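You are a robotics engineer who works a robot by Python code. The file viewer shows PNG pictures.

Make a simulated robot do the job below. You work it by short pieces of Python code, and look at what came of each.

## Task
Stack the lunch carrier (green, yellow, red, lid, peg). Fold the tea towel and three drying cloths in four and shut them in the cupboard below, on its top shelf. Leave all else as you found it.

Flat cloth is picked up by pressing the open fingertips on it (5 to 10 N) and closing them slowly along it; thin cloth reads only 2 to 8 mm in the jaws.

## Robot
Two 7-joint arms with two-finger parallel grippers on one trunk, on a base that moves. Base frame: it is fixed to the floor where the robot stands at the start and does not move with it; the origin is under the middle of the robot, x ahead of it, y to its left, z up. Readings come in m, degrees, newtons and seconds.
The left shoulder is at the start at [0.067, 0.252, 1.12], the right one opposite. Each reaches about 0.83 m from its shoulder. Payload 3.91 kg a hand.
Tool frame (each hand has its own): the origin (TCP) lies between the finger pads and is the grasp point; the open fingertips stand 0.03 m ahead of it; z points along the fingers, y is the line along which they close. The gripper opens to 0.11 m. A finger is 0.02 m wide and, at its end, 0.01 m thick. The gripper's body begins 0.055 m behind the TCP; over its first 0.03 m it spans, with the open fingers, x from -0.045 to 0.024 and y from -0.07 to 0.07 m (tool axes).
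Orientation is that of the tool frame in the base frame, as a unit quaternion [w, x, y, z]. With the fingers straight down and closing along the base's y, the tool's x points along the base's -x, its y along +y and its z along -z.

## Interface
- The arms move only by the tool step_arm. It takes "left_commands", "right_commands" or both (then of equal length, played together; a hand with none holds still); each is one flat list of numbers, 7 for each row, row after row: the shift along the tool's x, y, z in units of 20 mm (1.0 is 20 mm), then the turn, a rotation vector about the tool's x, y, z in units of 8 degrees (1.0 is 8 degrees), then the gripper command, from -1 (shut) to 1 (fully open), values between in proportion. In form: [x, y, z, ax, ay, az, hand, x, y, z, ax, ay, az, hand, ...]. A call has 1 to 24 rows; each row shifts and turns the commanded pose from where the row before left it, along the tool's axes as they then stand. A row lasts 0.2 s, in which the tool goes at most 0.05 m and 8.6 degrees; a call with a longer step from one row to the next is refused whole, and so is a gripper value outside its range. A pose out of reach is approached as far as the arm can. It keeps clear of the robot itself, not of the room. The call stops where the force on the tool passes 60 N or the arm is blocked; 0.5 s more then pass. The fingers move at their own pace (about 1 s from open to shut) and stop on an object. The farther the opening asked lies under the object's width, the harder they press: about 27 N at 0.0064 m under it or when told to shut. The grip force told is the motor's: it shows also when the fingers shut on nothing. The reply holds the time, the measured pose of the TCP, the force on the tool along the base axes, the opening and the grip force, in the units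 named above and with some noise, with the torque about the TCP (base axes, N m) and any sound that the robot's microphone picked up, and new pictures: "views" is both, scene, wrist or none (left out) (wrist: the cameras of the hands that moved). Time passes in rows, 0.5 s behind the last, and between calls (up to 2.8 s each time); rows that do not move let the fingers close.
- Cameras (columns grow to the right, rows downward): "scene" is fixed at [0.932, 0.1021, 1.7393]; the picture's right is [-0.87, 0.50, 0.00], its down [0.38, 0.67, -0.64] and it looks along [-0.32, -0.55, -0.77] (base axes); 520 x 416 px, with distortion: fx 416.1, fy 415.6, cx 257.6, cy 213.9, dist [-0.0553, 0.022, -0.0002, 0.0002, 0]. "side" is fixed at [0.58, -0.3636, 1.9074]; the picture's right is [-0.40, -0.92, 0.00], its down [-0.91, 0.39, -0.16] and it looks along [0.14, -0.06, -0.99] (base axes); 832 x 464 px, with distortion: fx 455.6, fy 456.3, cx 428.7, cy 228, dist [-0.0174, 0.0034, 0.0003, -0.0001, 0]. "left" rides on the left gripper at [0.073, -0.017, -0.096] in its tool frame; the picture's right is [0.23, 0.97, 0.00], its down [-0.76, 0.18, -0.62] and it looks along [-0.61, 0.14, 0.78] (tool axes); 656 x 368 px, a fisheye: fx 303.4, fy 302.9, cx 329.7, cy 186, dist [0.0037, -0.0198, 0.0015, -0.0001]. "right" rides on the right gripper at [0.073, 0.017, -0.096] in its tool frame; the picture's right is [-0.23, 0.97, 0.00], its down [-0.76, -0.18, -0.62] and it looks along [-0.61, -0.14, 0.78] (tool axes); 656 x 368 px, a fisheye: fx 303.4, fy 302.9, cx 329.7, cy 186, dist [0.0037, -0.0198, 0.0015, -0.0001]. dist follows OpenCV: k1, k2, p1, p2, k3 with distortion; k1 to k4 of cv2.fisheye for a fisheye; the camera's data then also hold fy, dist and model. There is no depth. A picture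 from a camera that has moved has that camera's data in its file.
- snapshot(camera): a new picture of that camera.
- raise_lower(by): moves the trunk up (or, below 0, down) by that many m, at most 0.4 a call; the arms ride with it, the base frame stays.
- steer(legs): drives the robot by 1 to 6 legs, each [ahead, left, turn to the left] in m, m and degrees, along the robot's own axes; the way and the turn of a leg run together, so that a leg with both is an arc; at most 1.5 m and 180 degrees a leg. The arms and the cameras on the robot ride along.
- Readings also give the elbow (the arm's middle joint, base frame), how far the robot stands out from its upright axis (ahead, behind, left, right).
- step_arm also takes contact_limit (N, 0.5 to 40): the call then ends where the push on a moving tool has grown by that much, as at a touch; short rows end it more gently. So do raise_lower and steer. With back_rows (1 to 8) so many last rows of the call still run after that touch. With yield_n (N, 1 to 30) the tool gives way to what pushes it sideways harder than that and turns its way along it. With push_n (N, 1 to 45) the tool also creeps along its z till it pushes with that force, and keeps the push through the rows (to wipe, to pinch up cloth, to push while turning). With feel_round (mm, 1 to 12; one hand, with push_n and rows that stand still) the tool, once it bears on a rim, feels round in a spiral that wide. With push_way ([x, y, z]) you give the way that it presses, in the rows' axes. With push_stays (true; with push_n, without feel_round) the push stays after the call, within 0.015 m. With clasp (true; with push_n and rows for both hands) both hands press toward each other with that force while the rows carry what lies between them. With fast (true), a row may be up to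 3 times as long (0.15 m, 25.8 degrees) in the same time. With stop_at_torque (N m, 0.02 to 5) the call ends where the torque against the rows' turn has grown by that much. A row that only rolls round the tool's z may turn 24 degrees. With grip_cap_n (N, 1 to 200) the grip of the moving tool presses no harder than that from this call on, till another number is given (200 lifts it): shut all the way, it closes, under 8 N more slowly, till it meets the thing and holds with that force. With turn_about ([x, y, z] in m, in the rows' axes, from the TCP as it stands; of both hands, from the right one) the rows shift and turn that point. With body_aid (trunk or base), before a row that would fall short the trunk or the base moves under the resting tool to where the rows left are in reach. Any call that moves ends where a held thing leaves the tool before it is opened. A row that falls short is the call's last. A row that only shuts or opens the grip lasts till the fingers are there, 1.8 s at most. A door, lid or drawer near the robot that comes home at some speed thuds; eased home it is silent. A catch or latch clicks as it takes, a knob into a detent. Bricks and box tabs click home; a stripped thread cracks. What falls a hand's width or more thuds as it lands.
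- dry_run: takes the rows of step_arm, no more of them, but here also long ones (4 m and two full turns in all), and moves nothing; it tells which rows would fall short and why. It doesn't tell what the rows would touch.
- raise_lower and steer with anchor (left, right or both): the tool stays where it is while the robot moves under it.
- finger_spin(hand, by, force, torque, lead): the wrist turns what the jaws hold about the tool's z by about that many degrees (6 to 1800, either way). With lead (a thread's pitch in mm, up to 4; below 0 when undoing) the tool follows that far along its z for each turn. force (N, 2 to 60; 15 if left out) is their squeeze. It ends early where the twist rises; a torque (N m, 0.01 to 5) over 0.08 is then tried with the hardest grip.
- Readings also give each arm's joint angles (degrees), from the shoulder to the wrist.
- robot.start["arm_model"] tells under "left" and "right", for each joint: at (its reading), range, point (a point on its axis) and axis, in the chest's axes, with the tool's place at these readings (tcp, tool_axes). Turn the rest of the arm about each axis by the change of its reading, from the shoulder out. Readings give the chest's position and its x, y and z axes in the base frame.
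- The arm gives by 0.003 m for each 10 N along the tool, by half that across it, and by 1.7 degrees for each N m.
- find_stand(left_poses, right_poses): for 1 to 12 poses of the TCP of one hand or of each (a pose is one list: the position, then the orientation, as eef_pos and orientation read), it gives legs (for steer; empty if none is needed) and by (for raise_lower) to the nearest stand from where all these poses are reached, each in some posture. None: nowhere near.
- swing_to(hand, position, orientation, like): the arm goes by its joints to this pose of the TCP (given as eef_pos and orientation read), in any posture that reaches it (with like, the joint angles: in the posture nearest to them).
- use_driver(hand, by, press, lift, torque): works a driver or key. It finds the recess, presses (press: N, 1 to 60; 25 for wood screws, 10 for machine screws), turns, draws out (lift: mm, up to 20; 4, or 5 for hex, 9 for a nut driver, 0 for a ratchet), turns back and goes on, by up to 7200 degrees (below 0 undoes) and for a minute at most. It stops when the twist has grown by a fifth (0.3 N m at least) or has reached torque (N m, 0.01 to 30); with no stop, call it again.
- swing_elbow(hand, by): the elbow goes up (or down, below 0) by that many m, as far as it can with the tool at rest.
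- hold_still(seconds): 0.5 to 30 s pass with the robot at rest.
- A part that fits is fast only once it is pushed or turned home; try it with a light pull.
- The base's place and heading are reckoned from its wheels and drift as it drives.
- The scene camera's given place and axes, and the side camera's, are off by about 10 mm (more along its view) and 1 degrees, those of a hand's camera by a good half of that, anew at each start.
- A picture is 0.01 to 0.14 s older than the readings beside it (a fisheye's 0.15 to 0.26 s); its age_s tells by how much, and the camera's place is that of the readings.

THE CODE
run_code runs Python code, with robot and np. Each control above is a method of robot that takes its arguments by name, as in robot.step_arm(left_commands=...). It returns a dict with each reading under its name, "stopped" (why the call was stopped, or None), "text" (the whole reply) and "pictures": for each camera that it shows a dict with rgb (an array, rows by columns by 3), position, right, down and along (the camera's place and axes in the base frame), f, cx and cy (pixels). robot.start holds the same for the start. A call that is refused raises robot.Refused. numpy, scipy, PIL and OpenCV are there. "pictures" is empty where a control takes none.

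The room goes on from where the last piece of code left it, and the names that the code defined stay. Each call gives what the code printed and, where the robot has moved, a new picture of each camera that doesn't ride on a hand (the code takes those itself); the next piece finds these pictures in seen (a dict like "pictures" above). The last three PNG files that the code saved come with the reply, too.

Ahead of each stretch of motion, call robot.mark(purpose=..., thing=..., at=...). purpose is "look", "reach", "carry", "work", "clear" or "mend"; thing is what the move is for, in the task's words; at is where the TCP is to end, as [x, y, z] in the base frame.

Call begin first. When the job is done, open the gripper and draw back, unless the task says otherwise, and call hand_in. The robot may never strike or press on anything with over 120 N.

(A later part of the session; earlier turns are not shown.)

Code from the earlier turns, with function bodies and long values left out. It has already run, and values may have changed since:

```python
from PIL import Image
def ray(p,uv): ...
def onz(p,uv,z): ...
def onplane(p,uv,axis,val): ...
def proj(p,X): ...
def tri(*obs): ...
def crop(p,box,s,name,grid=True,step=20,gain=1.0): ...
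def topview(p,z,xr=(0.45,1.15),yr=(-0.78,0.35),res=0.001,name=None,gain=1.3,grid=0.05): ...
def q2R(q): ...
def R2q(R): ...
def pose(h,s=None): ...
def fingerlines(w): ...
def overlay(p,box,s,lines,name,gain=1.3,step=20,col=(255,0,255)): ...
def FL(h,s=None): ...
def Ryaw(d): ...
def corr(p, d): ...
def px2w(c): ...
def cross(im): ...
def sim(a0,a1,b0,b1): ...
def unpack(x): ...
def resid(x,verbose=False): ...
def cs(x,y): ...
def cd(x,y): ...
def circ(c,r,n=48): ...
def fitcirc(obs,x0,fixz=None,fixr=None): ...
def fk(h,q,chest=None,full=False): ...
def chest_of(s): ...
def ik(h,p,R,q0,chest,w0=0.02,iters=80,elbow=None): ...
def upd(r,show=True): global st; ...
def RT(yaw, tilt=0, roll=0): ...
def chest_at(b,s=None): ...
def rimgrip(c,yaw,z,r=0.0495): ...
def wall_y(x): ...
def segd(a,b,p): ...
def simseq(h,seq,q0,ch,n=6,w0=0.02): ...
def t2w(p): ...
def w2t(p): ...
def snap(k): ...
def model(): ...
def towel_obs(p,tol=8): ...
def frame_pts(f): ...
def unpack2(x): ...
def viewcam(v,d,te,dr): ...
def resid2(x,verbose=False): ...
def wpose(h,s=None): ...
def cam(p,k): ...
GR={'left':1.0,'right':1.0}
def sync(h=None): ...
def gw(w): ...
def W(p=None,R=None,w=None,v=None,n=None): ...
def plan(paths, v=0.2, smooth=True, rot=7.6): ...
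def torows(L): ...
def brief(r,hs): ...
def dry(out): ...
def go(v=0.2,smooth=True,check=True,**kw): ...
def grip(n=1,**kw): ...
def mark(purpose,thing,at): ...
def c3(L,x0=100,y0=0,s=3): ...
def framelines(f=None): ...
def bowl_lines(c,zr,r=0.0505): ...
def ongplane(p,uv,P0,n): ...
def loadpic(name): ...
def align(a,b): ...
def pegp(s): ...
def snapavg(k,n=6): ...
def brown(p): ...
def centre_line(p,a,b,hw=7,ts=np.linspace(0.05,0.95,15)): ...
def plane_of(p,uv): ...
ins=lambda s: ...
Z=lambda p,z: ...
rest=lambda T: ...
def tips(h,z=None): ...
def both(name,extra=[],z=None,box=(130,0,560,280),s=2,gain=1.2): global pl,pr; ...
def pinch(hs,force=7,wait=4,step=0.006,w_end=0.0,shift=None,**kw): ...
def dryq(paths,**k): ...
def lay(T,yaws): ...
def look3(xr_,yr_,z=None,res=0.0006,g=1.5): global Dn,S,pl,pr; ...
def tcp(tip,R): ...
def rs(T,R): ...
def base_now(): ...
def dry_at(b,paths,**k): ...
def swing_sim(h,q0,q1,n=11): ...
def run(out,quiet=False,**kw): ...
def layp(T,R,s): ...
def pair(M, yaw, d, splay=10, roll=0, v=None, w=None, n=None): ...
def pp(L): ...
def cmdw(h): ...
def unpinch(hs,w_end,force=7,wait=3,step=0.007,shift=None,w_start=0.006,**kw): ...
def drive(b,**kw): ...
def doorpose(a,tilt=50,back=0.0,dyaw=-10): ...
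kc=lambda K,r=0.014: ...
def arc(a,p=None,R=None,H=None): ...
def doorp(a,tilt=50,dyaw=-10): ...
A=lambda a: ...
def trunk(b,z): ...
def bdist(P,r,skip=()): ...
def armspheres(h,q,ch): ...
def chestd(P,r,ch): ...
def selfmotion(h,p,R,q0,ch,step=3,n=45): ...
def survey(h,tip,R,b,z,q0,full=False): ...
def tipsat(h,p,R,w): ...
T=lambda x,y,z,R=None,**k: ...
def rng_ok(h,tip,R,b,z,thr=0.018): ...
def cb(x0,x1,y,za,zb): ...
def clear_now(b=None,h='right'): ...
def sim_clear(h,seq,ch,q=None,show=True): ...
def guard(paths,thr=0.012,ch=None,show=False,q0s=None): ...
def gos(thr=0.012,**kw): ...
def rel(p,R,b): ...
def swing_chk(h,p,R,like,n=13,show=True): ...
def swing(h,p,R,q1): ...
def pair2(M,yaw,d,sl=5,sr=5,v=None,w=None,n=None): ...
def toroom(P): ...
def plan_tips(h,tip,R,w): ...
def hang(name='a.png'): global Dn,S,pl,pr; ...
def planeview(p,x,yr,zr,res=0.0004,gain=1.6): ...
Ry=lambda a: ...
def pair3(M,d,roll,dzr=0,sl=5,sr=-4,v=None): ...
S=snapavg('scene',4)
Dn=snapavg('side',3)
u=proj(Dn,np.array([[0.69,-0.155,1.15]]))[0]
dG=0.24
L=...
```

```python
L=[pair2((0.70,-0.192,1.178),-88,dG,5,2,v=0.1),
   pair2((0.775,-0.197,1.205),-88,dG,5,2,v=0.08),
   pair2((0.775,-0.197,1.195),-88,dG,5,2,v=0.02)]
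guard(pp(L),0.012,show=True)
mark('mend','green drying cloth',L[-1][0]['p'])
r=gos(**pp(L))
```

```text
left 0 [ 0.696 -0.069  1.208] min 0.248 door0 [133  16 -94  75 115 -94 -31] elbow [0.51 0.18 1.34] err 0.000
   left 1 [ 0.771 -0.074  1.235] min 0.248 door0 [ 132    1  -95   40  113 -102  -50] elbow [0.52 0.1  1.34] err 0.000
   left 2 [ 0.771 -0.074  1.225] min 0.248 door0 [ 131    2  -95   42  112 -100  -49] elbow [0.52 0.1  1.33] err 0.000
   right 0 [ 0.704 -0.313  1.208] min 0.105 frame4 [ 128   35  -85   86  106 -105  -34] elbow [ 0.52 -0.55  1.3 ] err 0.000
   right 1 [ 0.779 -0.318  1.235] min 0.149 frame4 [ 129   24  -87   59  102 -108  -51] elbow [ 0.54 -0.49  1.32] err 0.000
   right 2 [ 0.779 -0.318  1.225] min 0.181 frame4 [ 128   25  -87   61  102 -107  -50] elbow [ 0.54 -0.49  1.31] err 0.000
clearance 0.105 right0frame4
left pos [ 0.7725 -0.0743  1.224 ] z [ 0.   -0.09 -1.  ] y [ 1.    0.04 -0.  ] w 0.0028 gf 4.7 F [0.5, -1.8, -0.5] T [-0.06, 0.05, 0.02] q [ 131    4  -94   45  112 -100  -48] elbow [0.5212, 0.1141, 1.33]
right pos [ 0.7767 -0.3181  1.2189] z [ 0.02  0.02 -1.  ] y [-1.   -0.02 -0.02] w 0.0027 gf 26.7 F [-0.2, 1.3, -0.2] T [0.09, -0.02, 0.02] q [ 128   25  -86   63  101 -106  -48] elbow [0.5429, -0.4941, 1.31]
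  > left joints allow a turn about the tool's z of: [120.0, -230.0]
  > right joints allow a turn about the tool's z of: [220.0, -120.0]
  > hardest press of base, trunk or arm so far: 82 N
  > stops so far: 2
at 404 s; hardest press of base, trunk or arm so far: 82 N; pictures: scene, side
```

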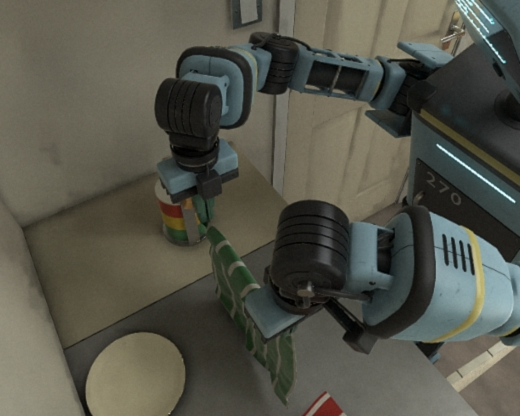

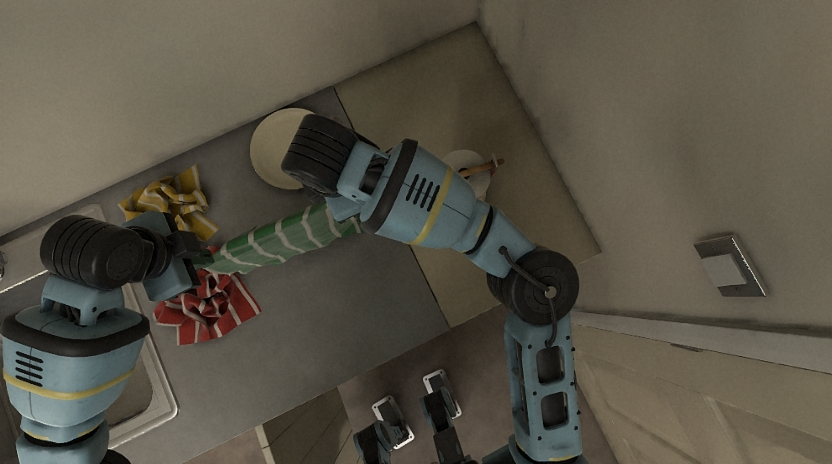

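```python
S=snapavg('scene',4); pr=snapavg('right',2); pl=snapavg('left',2); Dn=snapavg('side',2)
a=crop(S,(190,190,370,416),4,None,gain=1.6,step=10); b=crop(pr,(290,0,403,113),8,None,gain=1.6,step=10)
Image.fromarray(np.hstack([a,b])).save('a.png')
```

```text
at 405 s; hardest press of base, trunk or arm so far: 82 N; pictures: a.png
```

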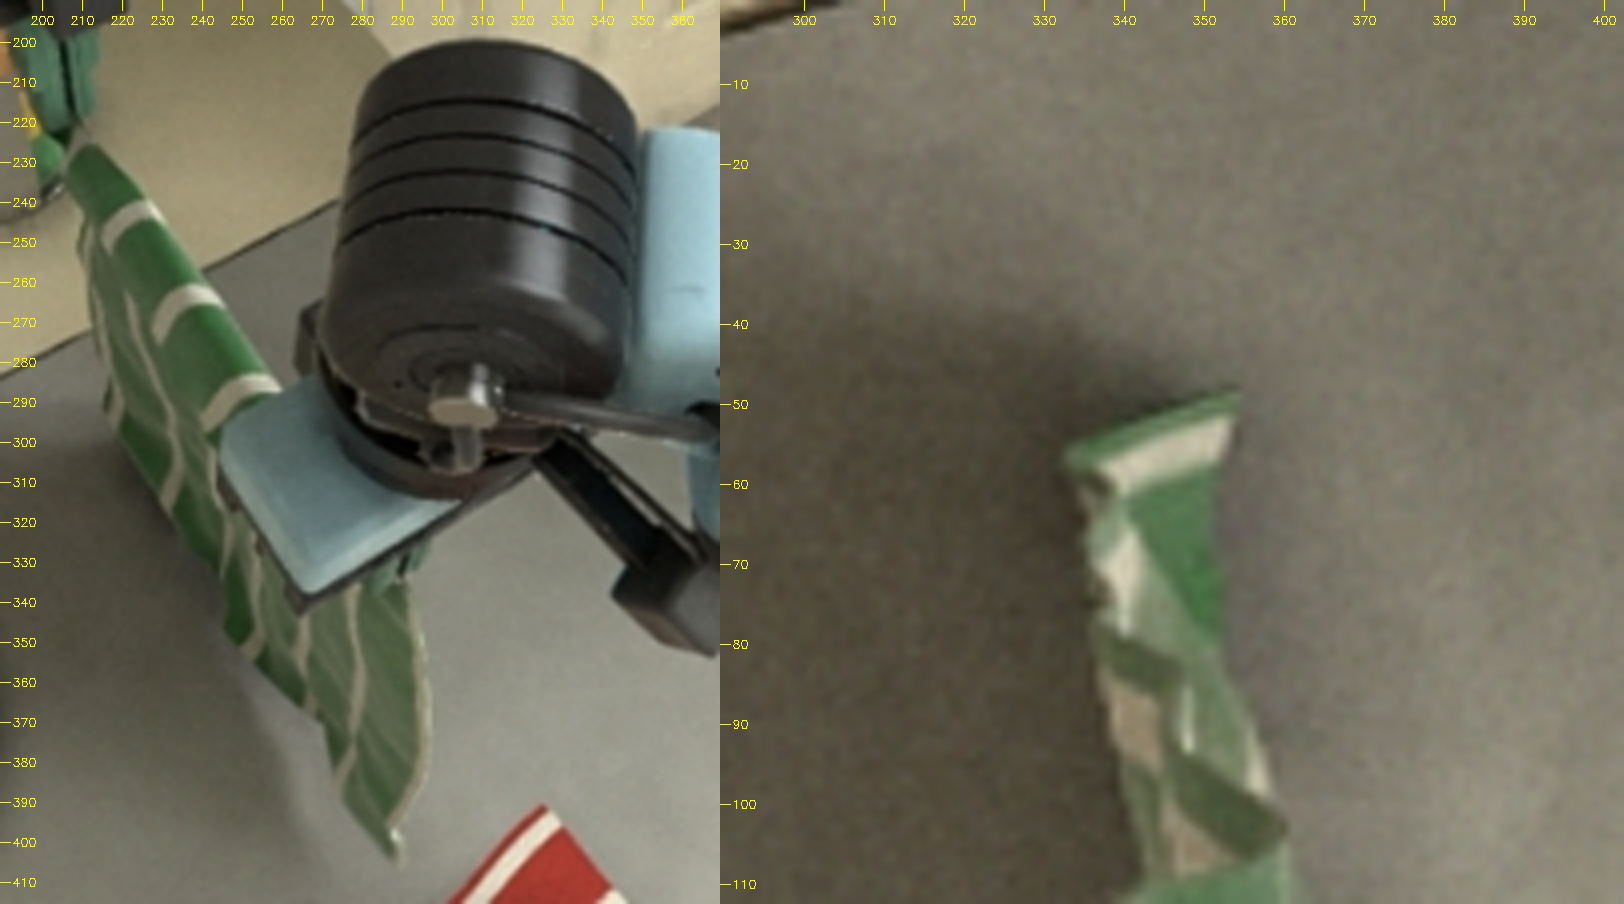

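```python
X,e_=tri((pr,(333,57)),(S,(215,291))); print(X.round(4),e_)
for z in (0.915,0.925,0.935,0.945,0.955):
    P_=onz(pr,(354.5,48),z); print(z,P_.round(3),round(np.linalg.norm(P_-X),3),proj(Dn,P_[None])[0].round(1),proj(S,P_[None])[0].round(1))
Image.fromarray(crop(Dn,(320,195,390,255),14,None,gain=2,step=5)).save('a.png')
```

```text
[ 0.785  -0.2981  0.9599] [0.0003, 0.0003]
0.915 [ 0.757 -0.292  0.915] 0.053 [363.2 233.7] [229.7 297.2]
0.925 [ 0.757 -0.295  0.925] 0.045 [363.7 232.5] [228.8 294.1]
0.935 [ 0.757 -0.298  0.935] 0.037 [364.1 231.3] [227.9 291. ]
0.945 [ 0.757 -0.3    0.945] 0.031 [364.6 230. ] [226.9 287.8]
0.955 [ 0.758 -0.303  0.955] 0.028 [365.1 228.8] [226.  284.6]
at 405 s; hardest press of base, trunk or arm so far: 82 N; pictures: a.png
```

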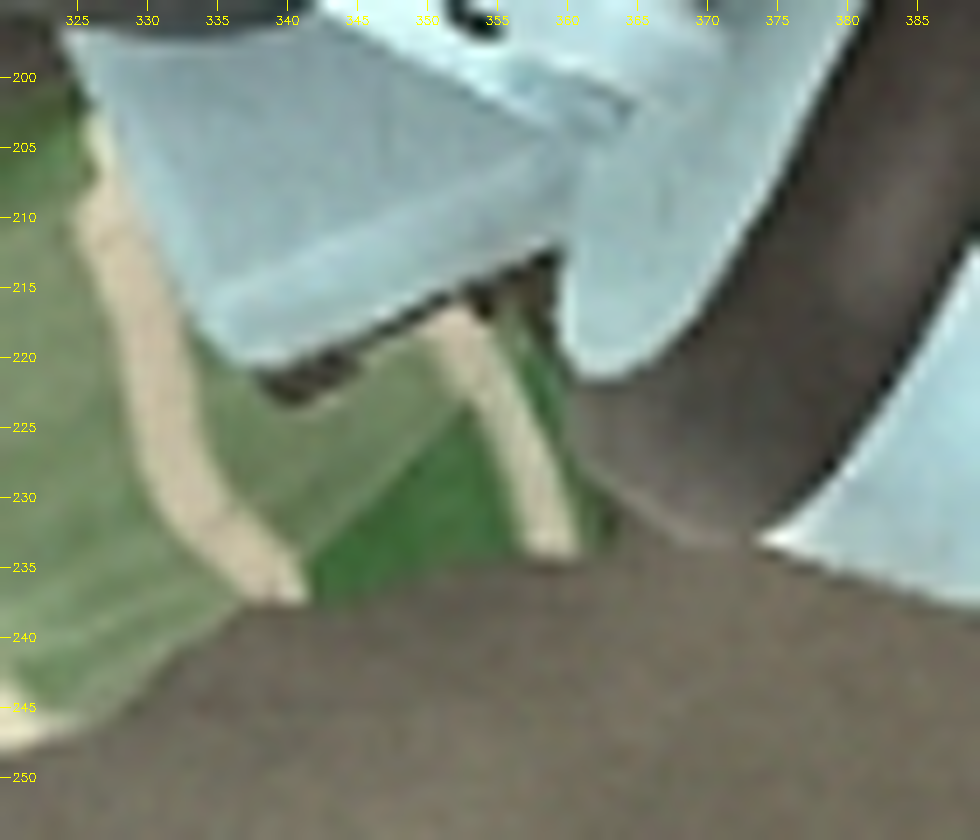

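```python
L=[pair2((0.765,-0.196,1.181),-88,dG,5,2,v=0.05),
   pair2((0.69,-0.193,1.160),-88,dG,5,2,v=0.06),
   pair2((0.635,-0.192,1.125),-88,dG,5,2,v=0.07)]
mark('work','green drying cloth',L[-1][0]['p'])
r=gos(**pp(L))
look3((0.52,0.82),(-0.38,0.06),res=0.0006)
```

```text
clearance 0.081 right2frame4
left pos [ 0.6326 -0.0688  1.1546] z [-0.   -0.09 -1.  ] y [ 1.    0.04 -0.01] w 0.0028 gf 5.0 F [0.3, -1.5, -0.3] T [-0.01, 0.04, 0.01] q [131  24 -95  98 113 -87 -18] elbow [0.4958, 0.2331, 1.3229]
right pos [ 0.637  -0.3123  1.1479] z [ 0.02  0.02 -1.  ] y [-1.   -0.02 -0.02] w 0.0027 gf 26.9 F [-0.1, 0.8, -0.5] T [0.1, -0.01, 0.02] q [124  42 -85 108 105 -99 -20] elbow [0.51, -0.584, 1.2761]
  > left joints allow a turn about the tool's z of: [160.0, -220.0]
  > right joints allow a turn about the tool's z of: [200.0, -150.0]
  > hardest press of base, trunk or arm so far: 82 N
  > stops so far: 2
at 409 s; hardest press of base, trunk or arm so far: 82 N; pictures: scene, side, a.png, b.png
```

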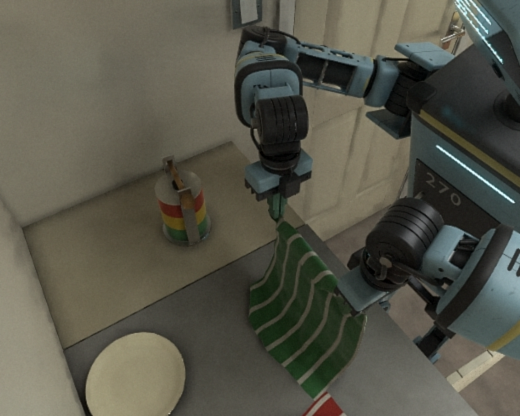

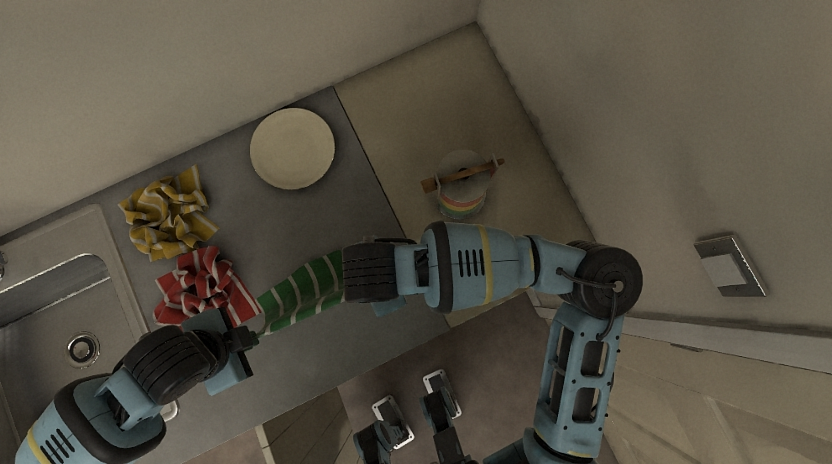

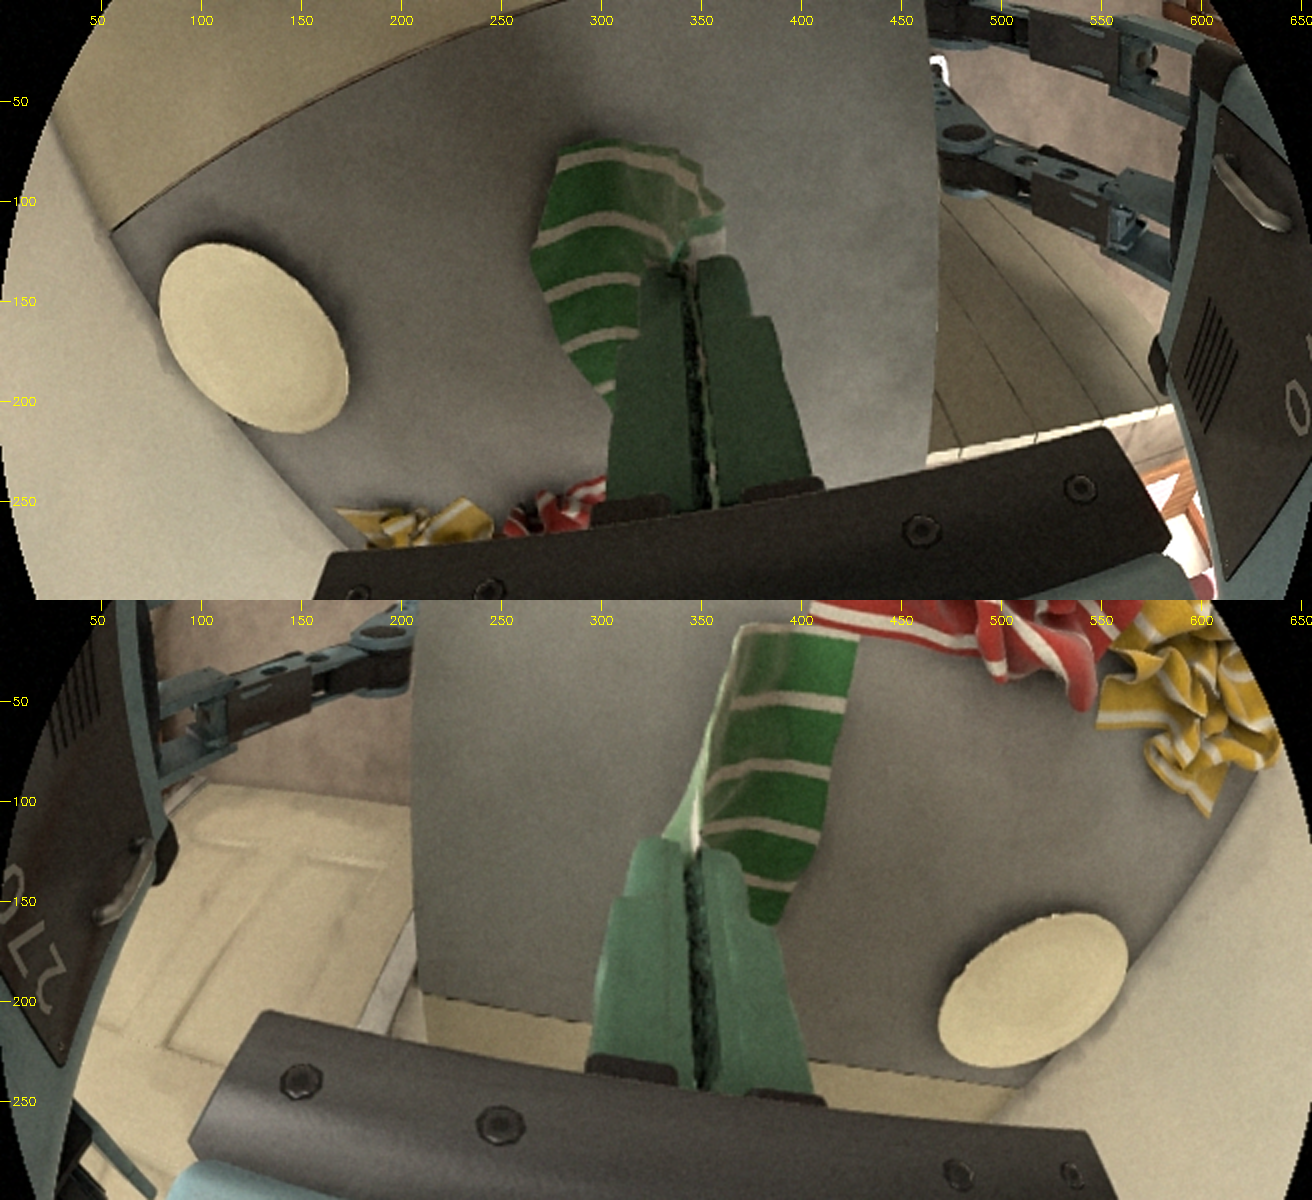

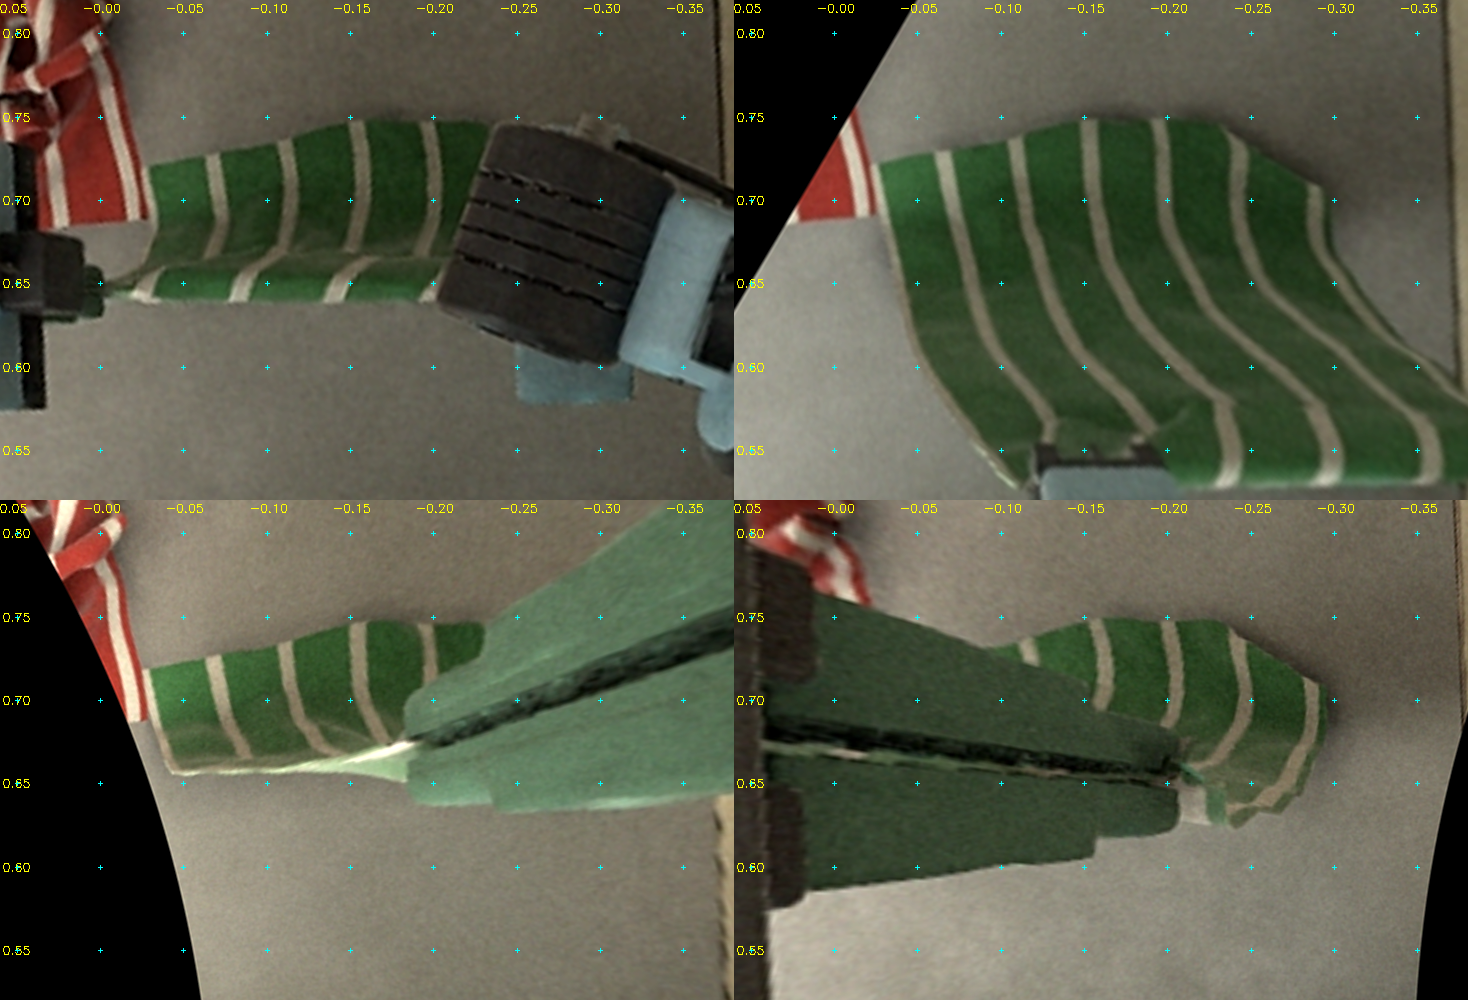

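```python
def pairz(M,yaw,d,dz,sl=5,sr=2,v=None):
    # right tip dz higher than the left; d is the true distance
    dh=np.sqrt(d*d-dz*dz); a,b=pair2(M,yaw,dh,sl,sr,v=v); a['p']=a['p']-[0,0,dz/2]; b['p']=b['p']+[0,0,dz/2]; return a,b
L=[pairz((0.612,-0.19,1.138),-88,dG,0.05,v=0.05)]
mark('mend','green drying cloth',L[-1][1]['p'])
r=gos(**pp(L))
look3((0.52,0.82),(-0.38,0.06),res=0.0006)
a=crop(S,(230,200,380,416),4,None,gain=1.6,step=10); b=crop(pr,(250,40,394,184),6,None,gain=1.6,step=10)
Image.fromarray(np.hstack([a,b])).save('a.png')
```

```text
clearance 0.082 right0frame4
left pos [ 0.6091 -0.0702  1.1426] z [-0.   -0.09 -1.  ] y [ 1.    0.04 -0.01] w 0.0028 gf 4.9 F [0.4, -1.2, 0.6] T [0.0, 0.04, 0.01] q [132  26 -96 104 113 -84 -14] elbow [0.492, 0.241, 1.3239]
right pos [ 0.614  -0.3066  1.1856] z [ 0.02  0.02 -1.  ] y [-1.   -0.03 -0.02] w 0.0027 gf 26.9 F [0.1, 0.3, -0.7] T [0.08, 0.01, 0.02] q [ 128   41  -83  110  110 -102  -17] elbow [0.506, -0.581, 1.2969]
  > left joints allow a turn about the tool's z of: [160.0, -220.0]
  > right joints allow a turn about the tool's z of: [210.0, -160.0]
  > hardest press of base, trunk or arm so far: 82 N
  > stops so far: 2
at 411 s; hardest press of base, trunk or arm so far: 82 N; pictures: scene, side, b.png, a.png
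```

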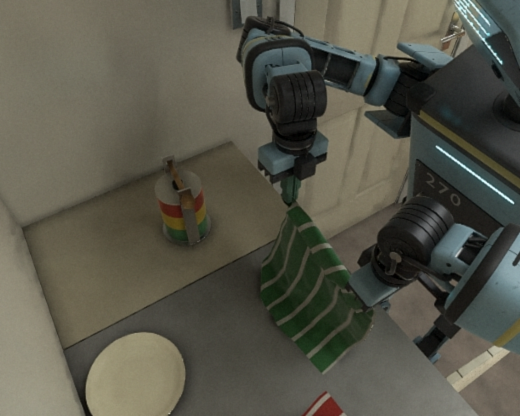

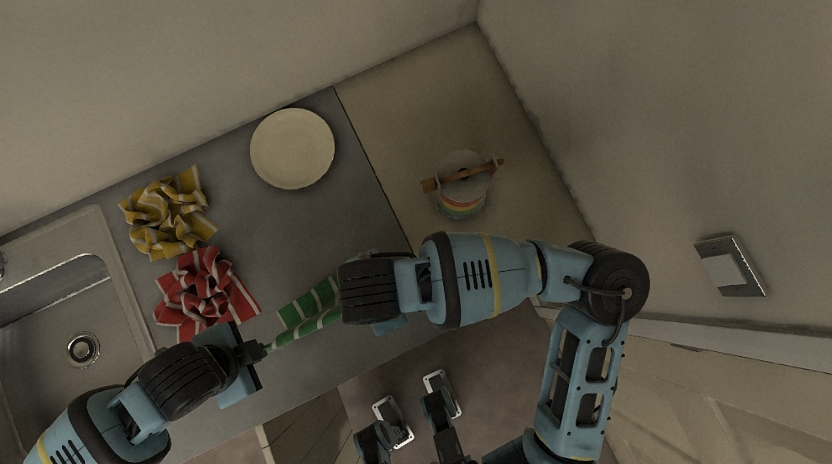

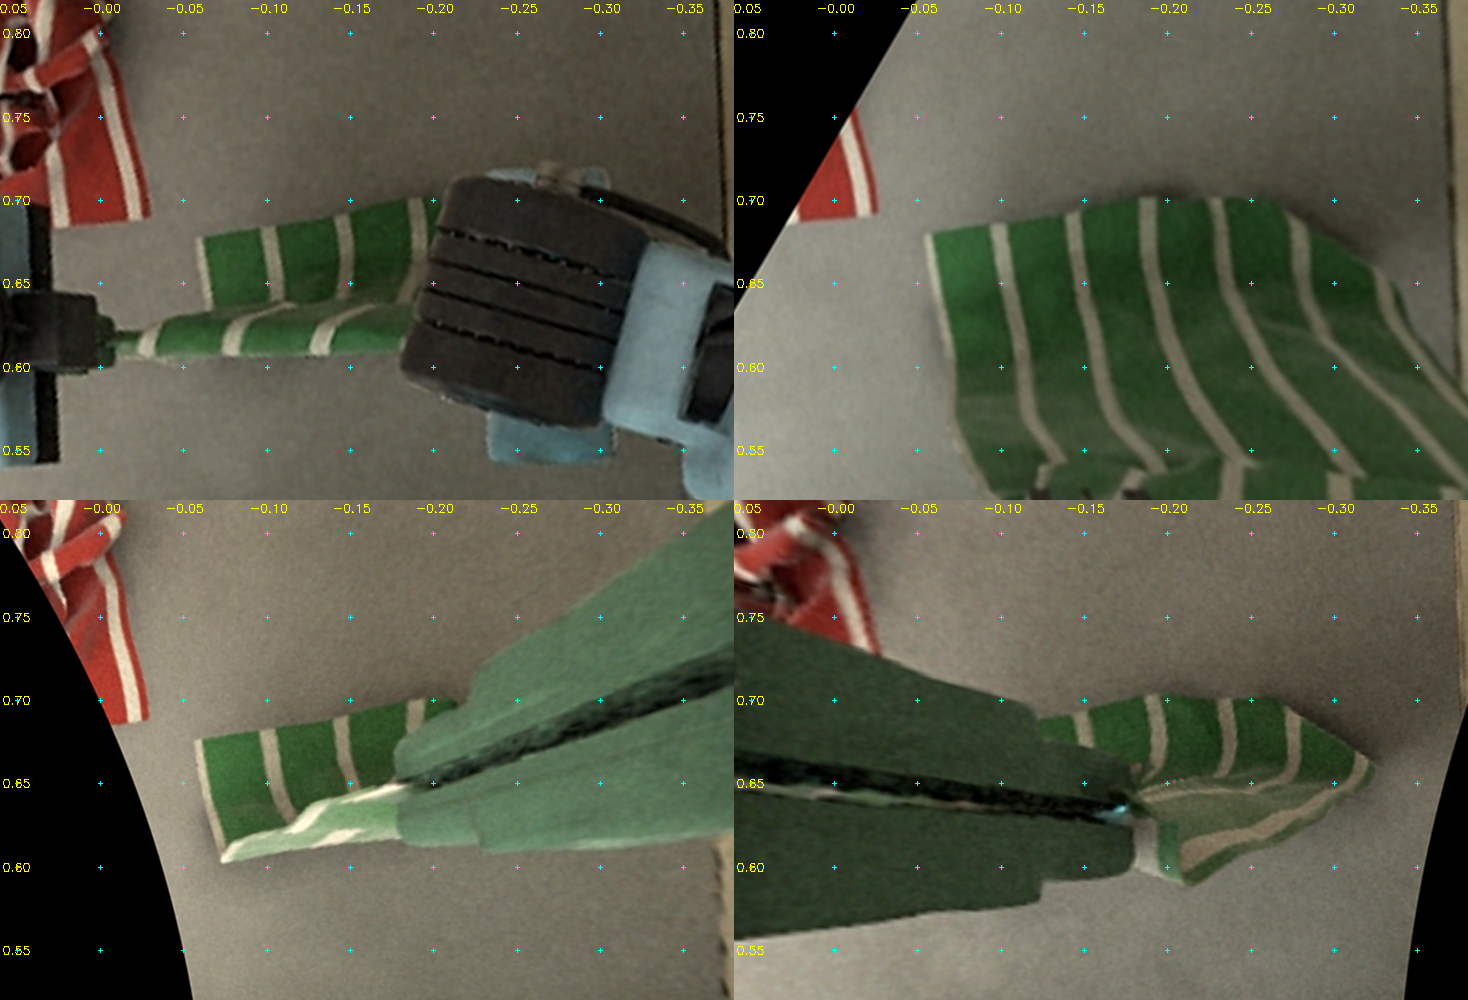

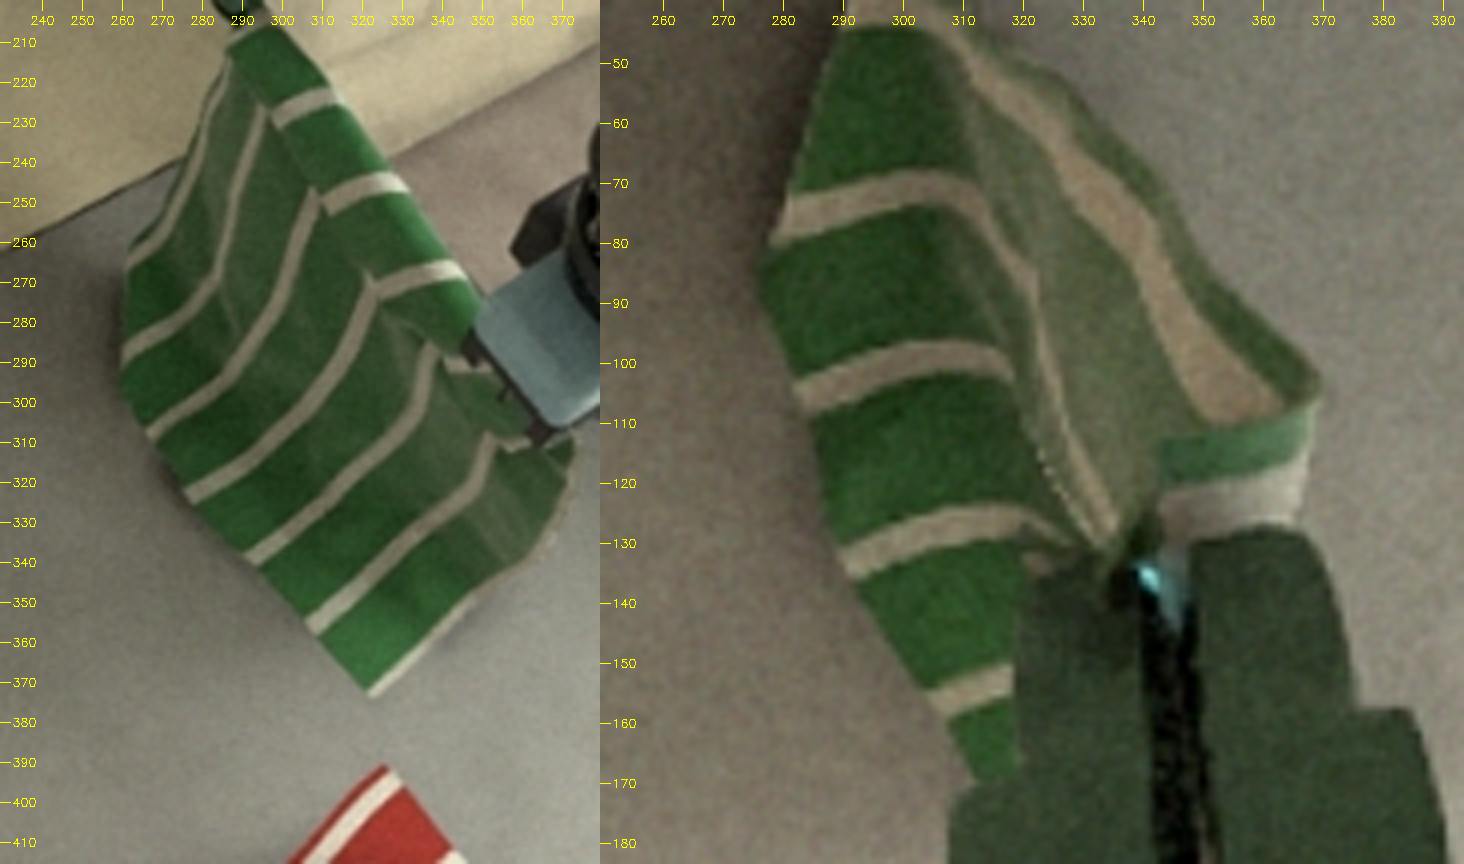

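```python
S=snapavg('scene',6); pr=snapavg('right',4); pl=snapavg('left',4)
a=crop(S,(240,235,310,315),10,None,gain=1.9,step=10); b=crop(pr,(260,10,360,110),8,None,gain=1.9,step=10)
Image.fromarray(np.hstack([a,b])).save('a.png')
Image.fromarray(crop(pl,(300,0,500,200),5,None,gain=1.2,step=20)).save('b.png')
```

```text
at 411 s; hardest press of base, trunk or arm so far: 82 N; pictures: a.png, b.png
```

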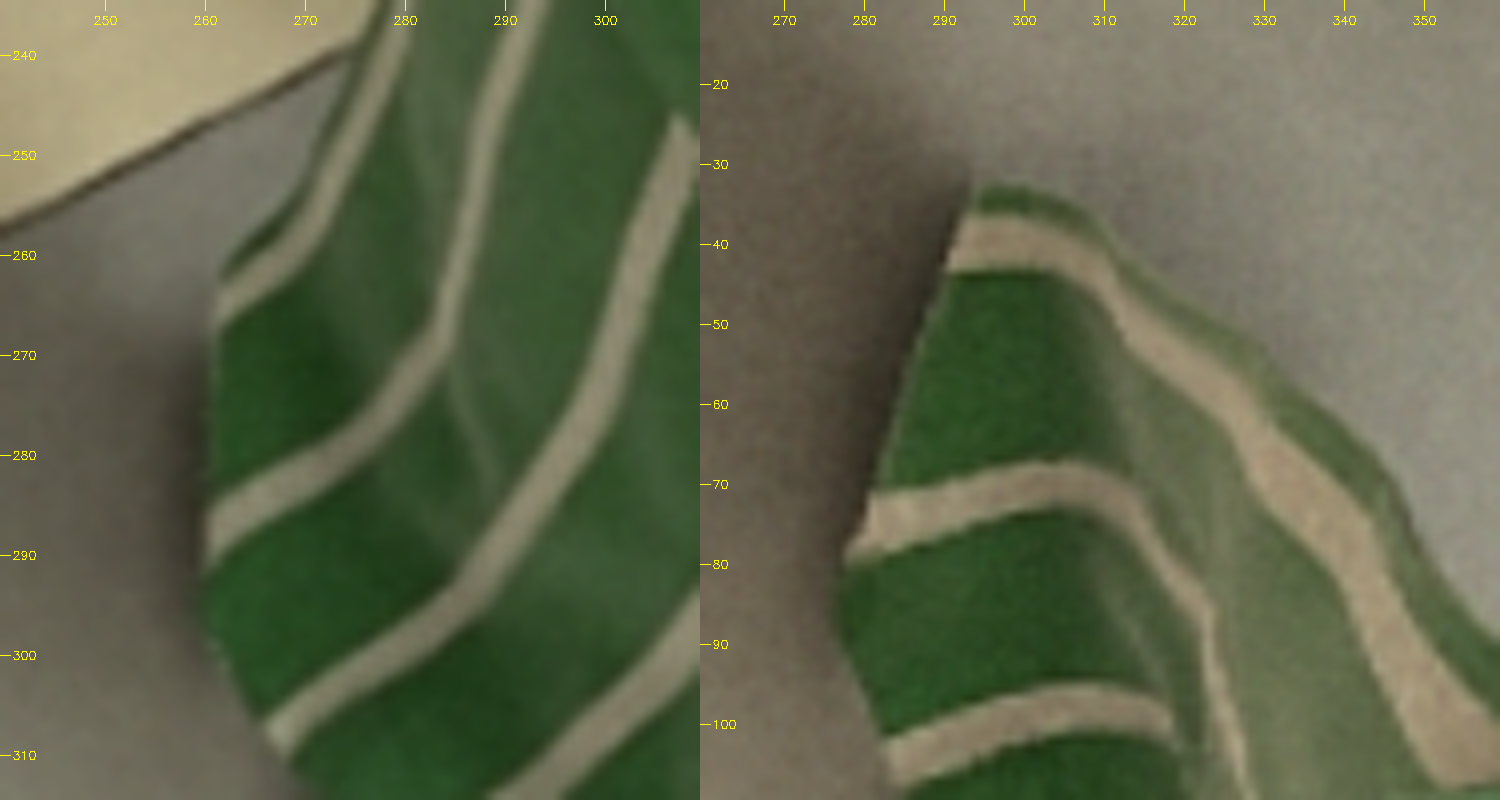

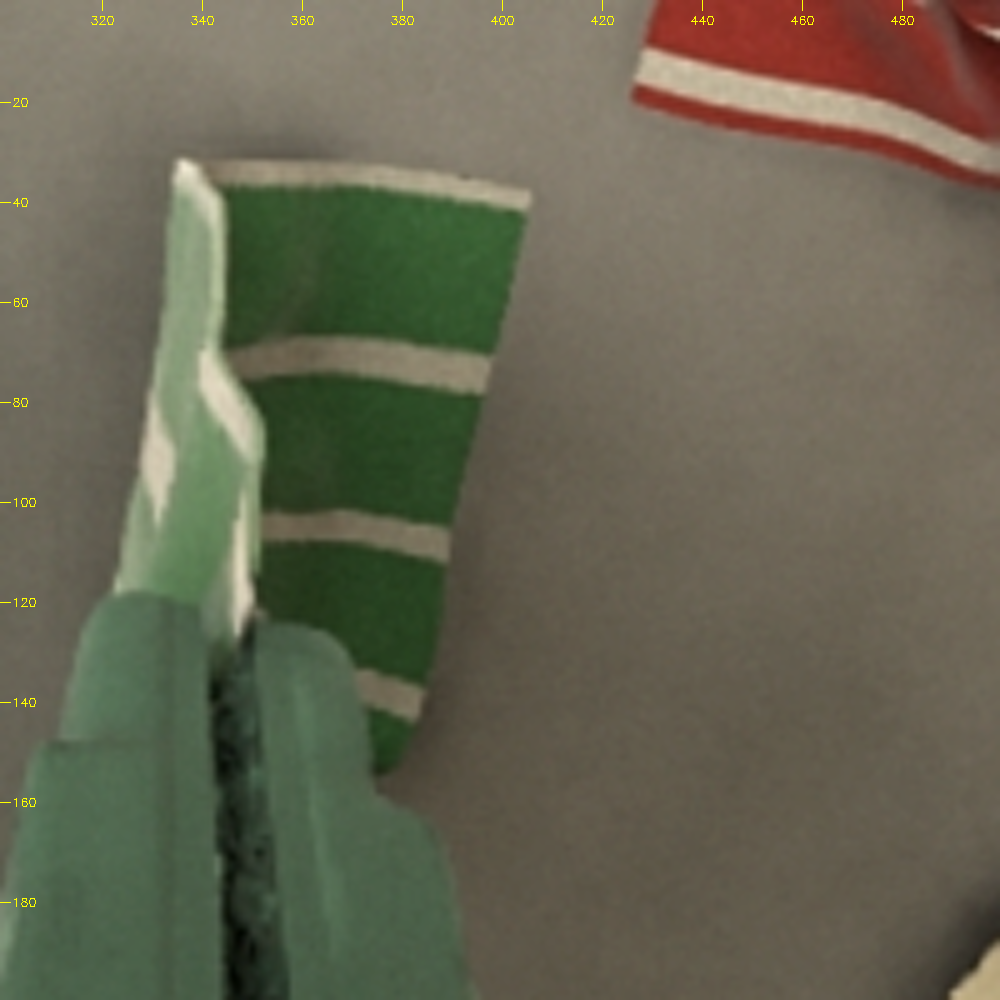

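```python
for a_,b_ in (((291.3,40),(261.3,265.5)),((279,76),(260.2,288.3)),((283,105),(267,308.5)),((308,39.5),(269.5,259))):
    X,e_=tri((pr,a_),(S,b_)); print(X.round(4),e_)
print(onz(pr,(293,29),0.91).round(3), pr['position'].round(3))
```

```text
[ 0.6622 -0.32    0.9311] [0.0013, 0.0013]
[ 0.6909 -0.2765  0.9202] [0.0016, 0.0016]
[ 0.7002 -0.2318  0.9094] [0.0018, 0.0018]
[ 0.6419 -0.3184  0.9441] [0.0013, 0.0013]
[ 0.661 -0.33   0.91 ] [ 0.603 -0.385  1.281]
at 411 s; hardest press of base, trunk or arm so far: 82 N; pictures: none, as the robot has not moved
```

```python
L=[pairz((0.592,-0.175,1.134),-88,dG,0.042,v=0.05),pairz((0.56,-0.168,1.103),-88,dG,0.012,v=0.06)]
guard(pp(L),0.012,show=True)
mark('work','green drying cloth',L[-1][1]['p'])
r=gos(**pp(L))
look3((0.48,0.78),(-0.38,0.06),res=0.0006)
a=crop(S,(250,200,400,416),4,None,gain=1.6,step=10); b=crop(pr,(230,20,374,164),6,None,gain=1.6,step=10)
Image.fromarray(np.hstack([a,b])).save('a.png')
```

```text
left 0 [ 0.588 -0.054  1.143] min 0.246 door0 [133  28 -96 109 113 -84 -12] elbow [0.48 0.25 1.33] err 0.000
   left 1 [ 0.556 -0.046  1.127] min 0.246 door0 [133  32 -96 117 112 -82  -8] elbow [0.48 0.27 1.32] err 0.000
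   right 0 [ 0.596 -0.294  1.185] min 0.085 frame4 [ 128   42  -82  113  112 -101  -15] elbow [ 0.5  -0.58  1.3 ] err 0.000
   right 1 [ 0.564 -0.289  1.139] min 0.076 frame4 [125  44 -84 122 109 -96  -8] elbow [ 0.5  -0.59  1.28] err 0.000
clearance 0.076 right1frame4
left pos [ 0.5573 -0.0454  1.1268] z [-0.   -0.09 -1.  ] y [ 1.    0.04 -0.01] w 0.0028 gf 5.2 F [0.1, -1.3, 0.1] T [0.05, 0.01, 0.01] q [132  33 -96 118 111 -82  -8] elbow [0.4739, 0.277, 1.318]
right pos [ 0.5626 -0.2867  1.1303] z [ 0.02  0.02 -1.  ] y [-1.   -0.02 -0.02] w 0.0027 gf 27.3 F [-0.2, 0.2, -0.2] T [0.08, -0.02, 0.02] q [125  42 -85 123 108 -95  -6] elbow [0.5081, -0.584, 1.28]
  > left joints allow a turn about the tool's z of: [170.0, -210.0]
  > right joints allow a turn about the tool's z of: [200.0, -170.0]
  > hardest press of base, trunk or arm so far: 82 N
  > stops so far: 2
at 414 s; hardest press of base, trunk or arm so far: 82 N; pictures: scene, side, b.png, a.png
```

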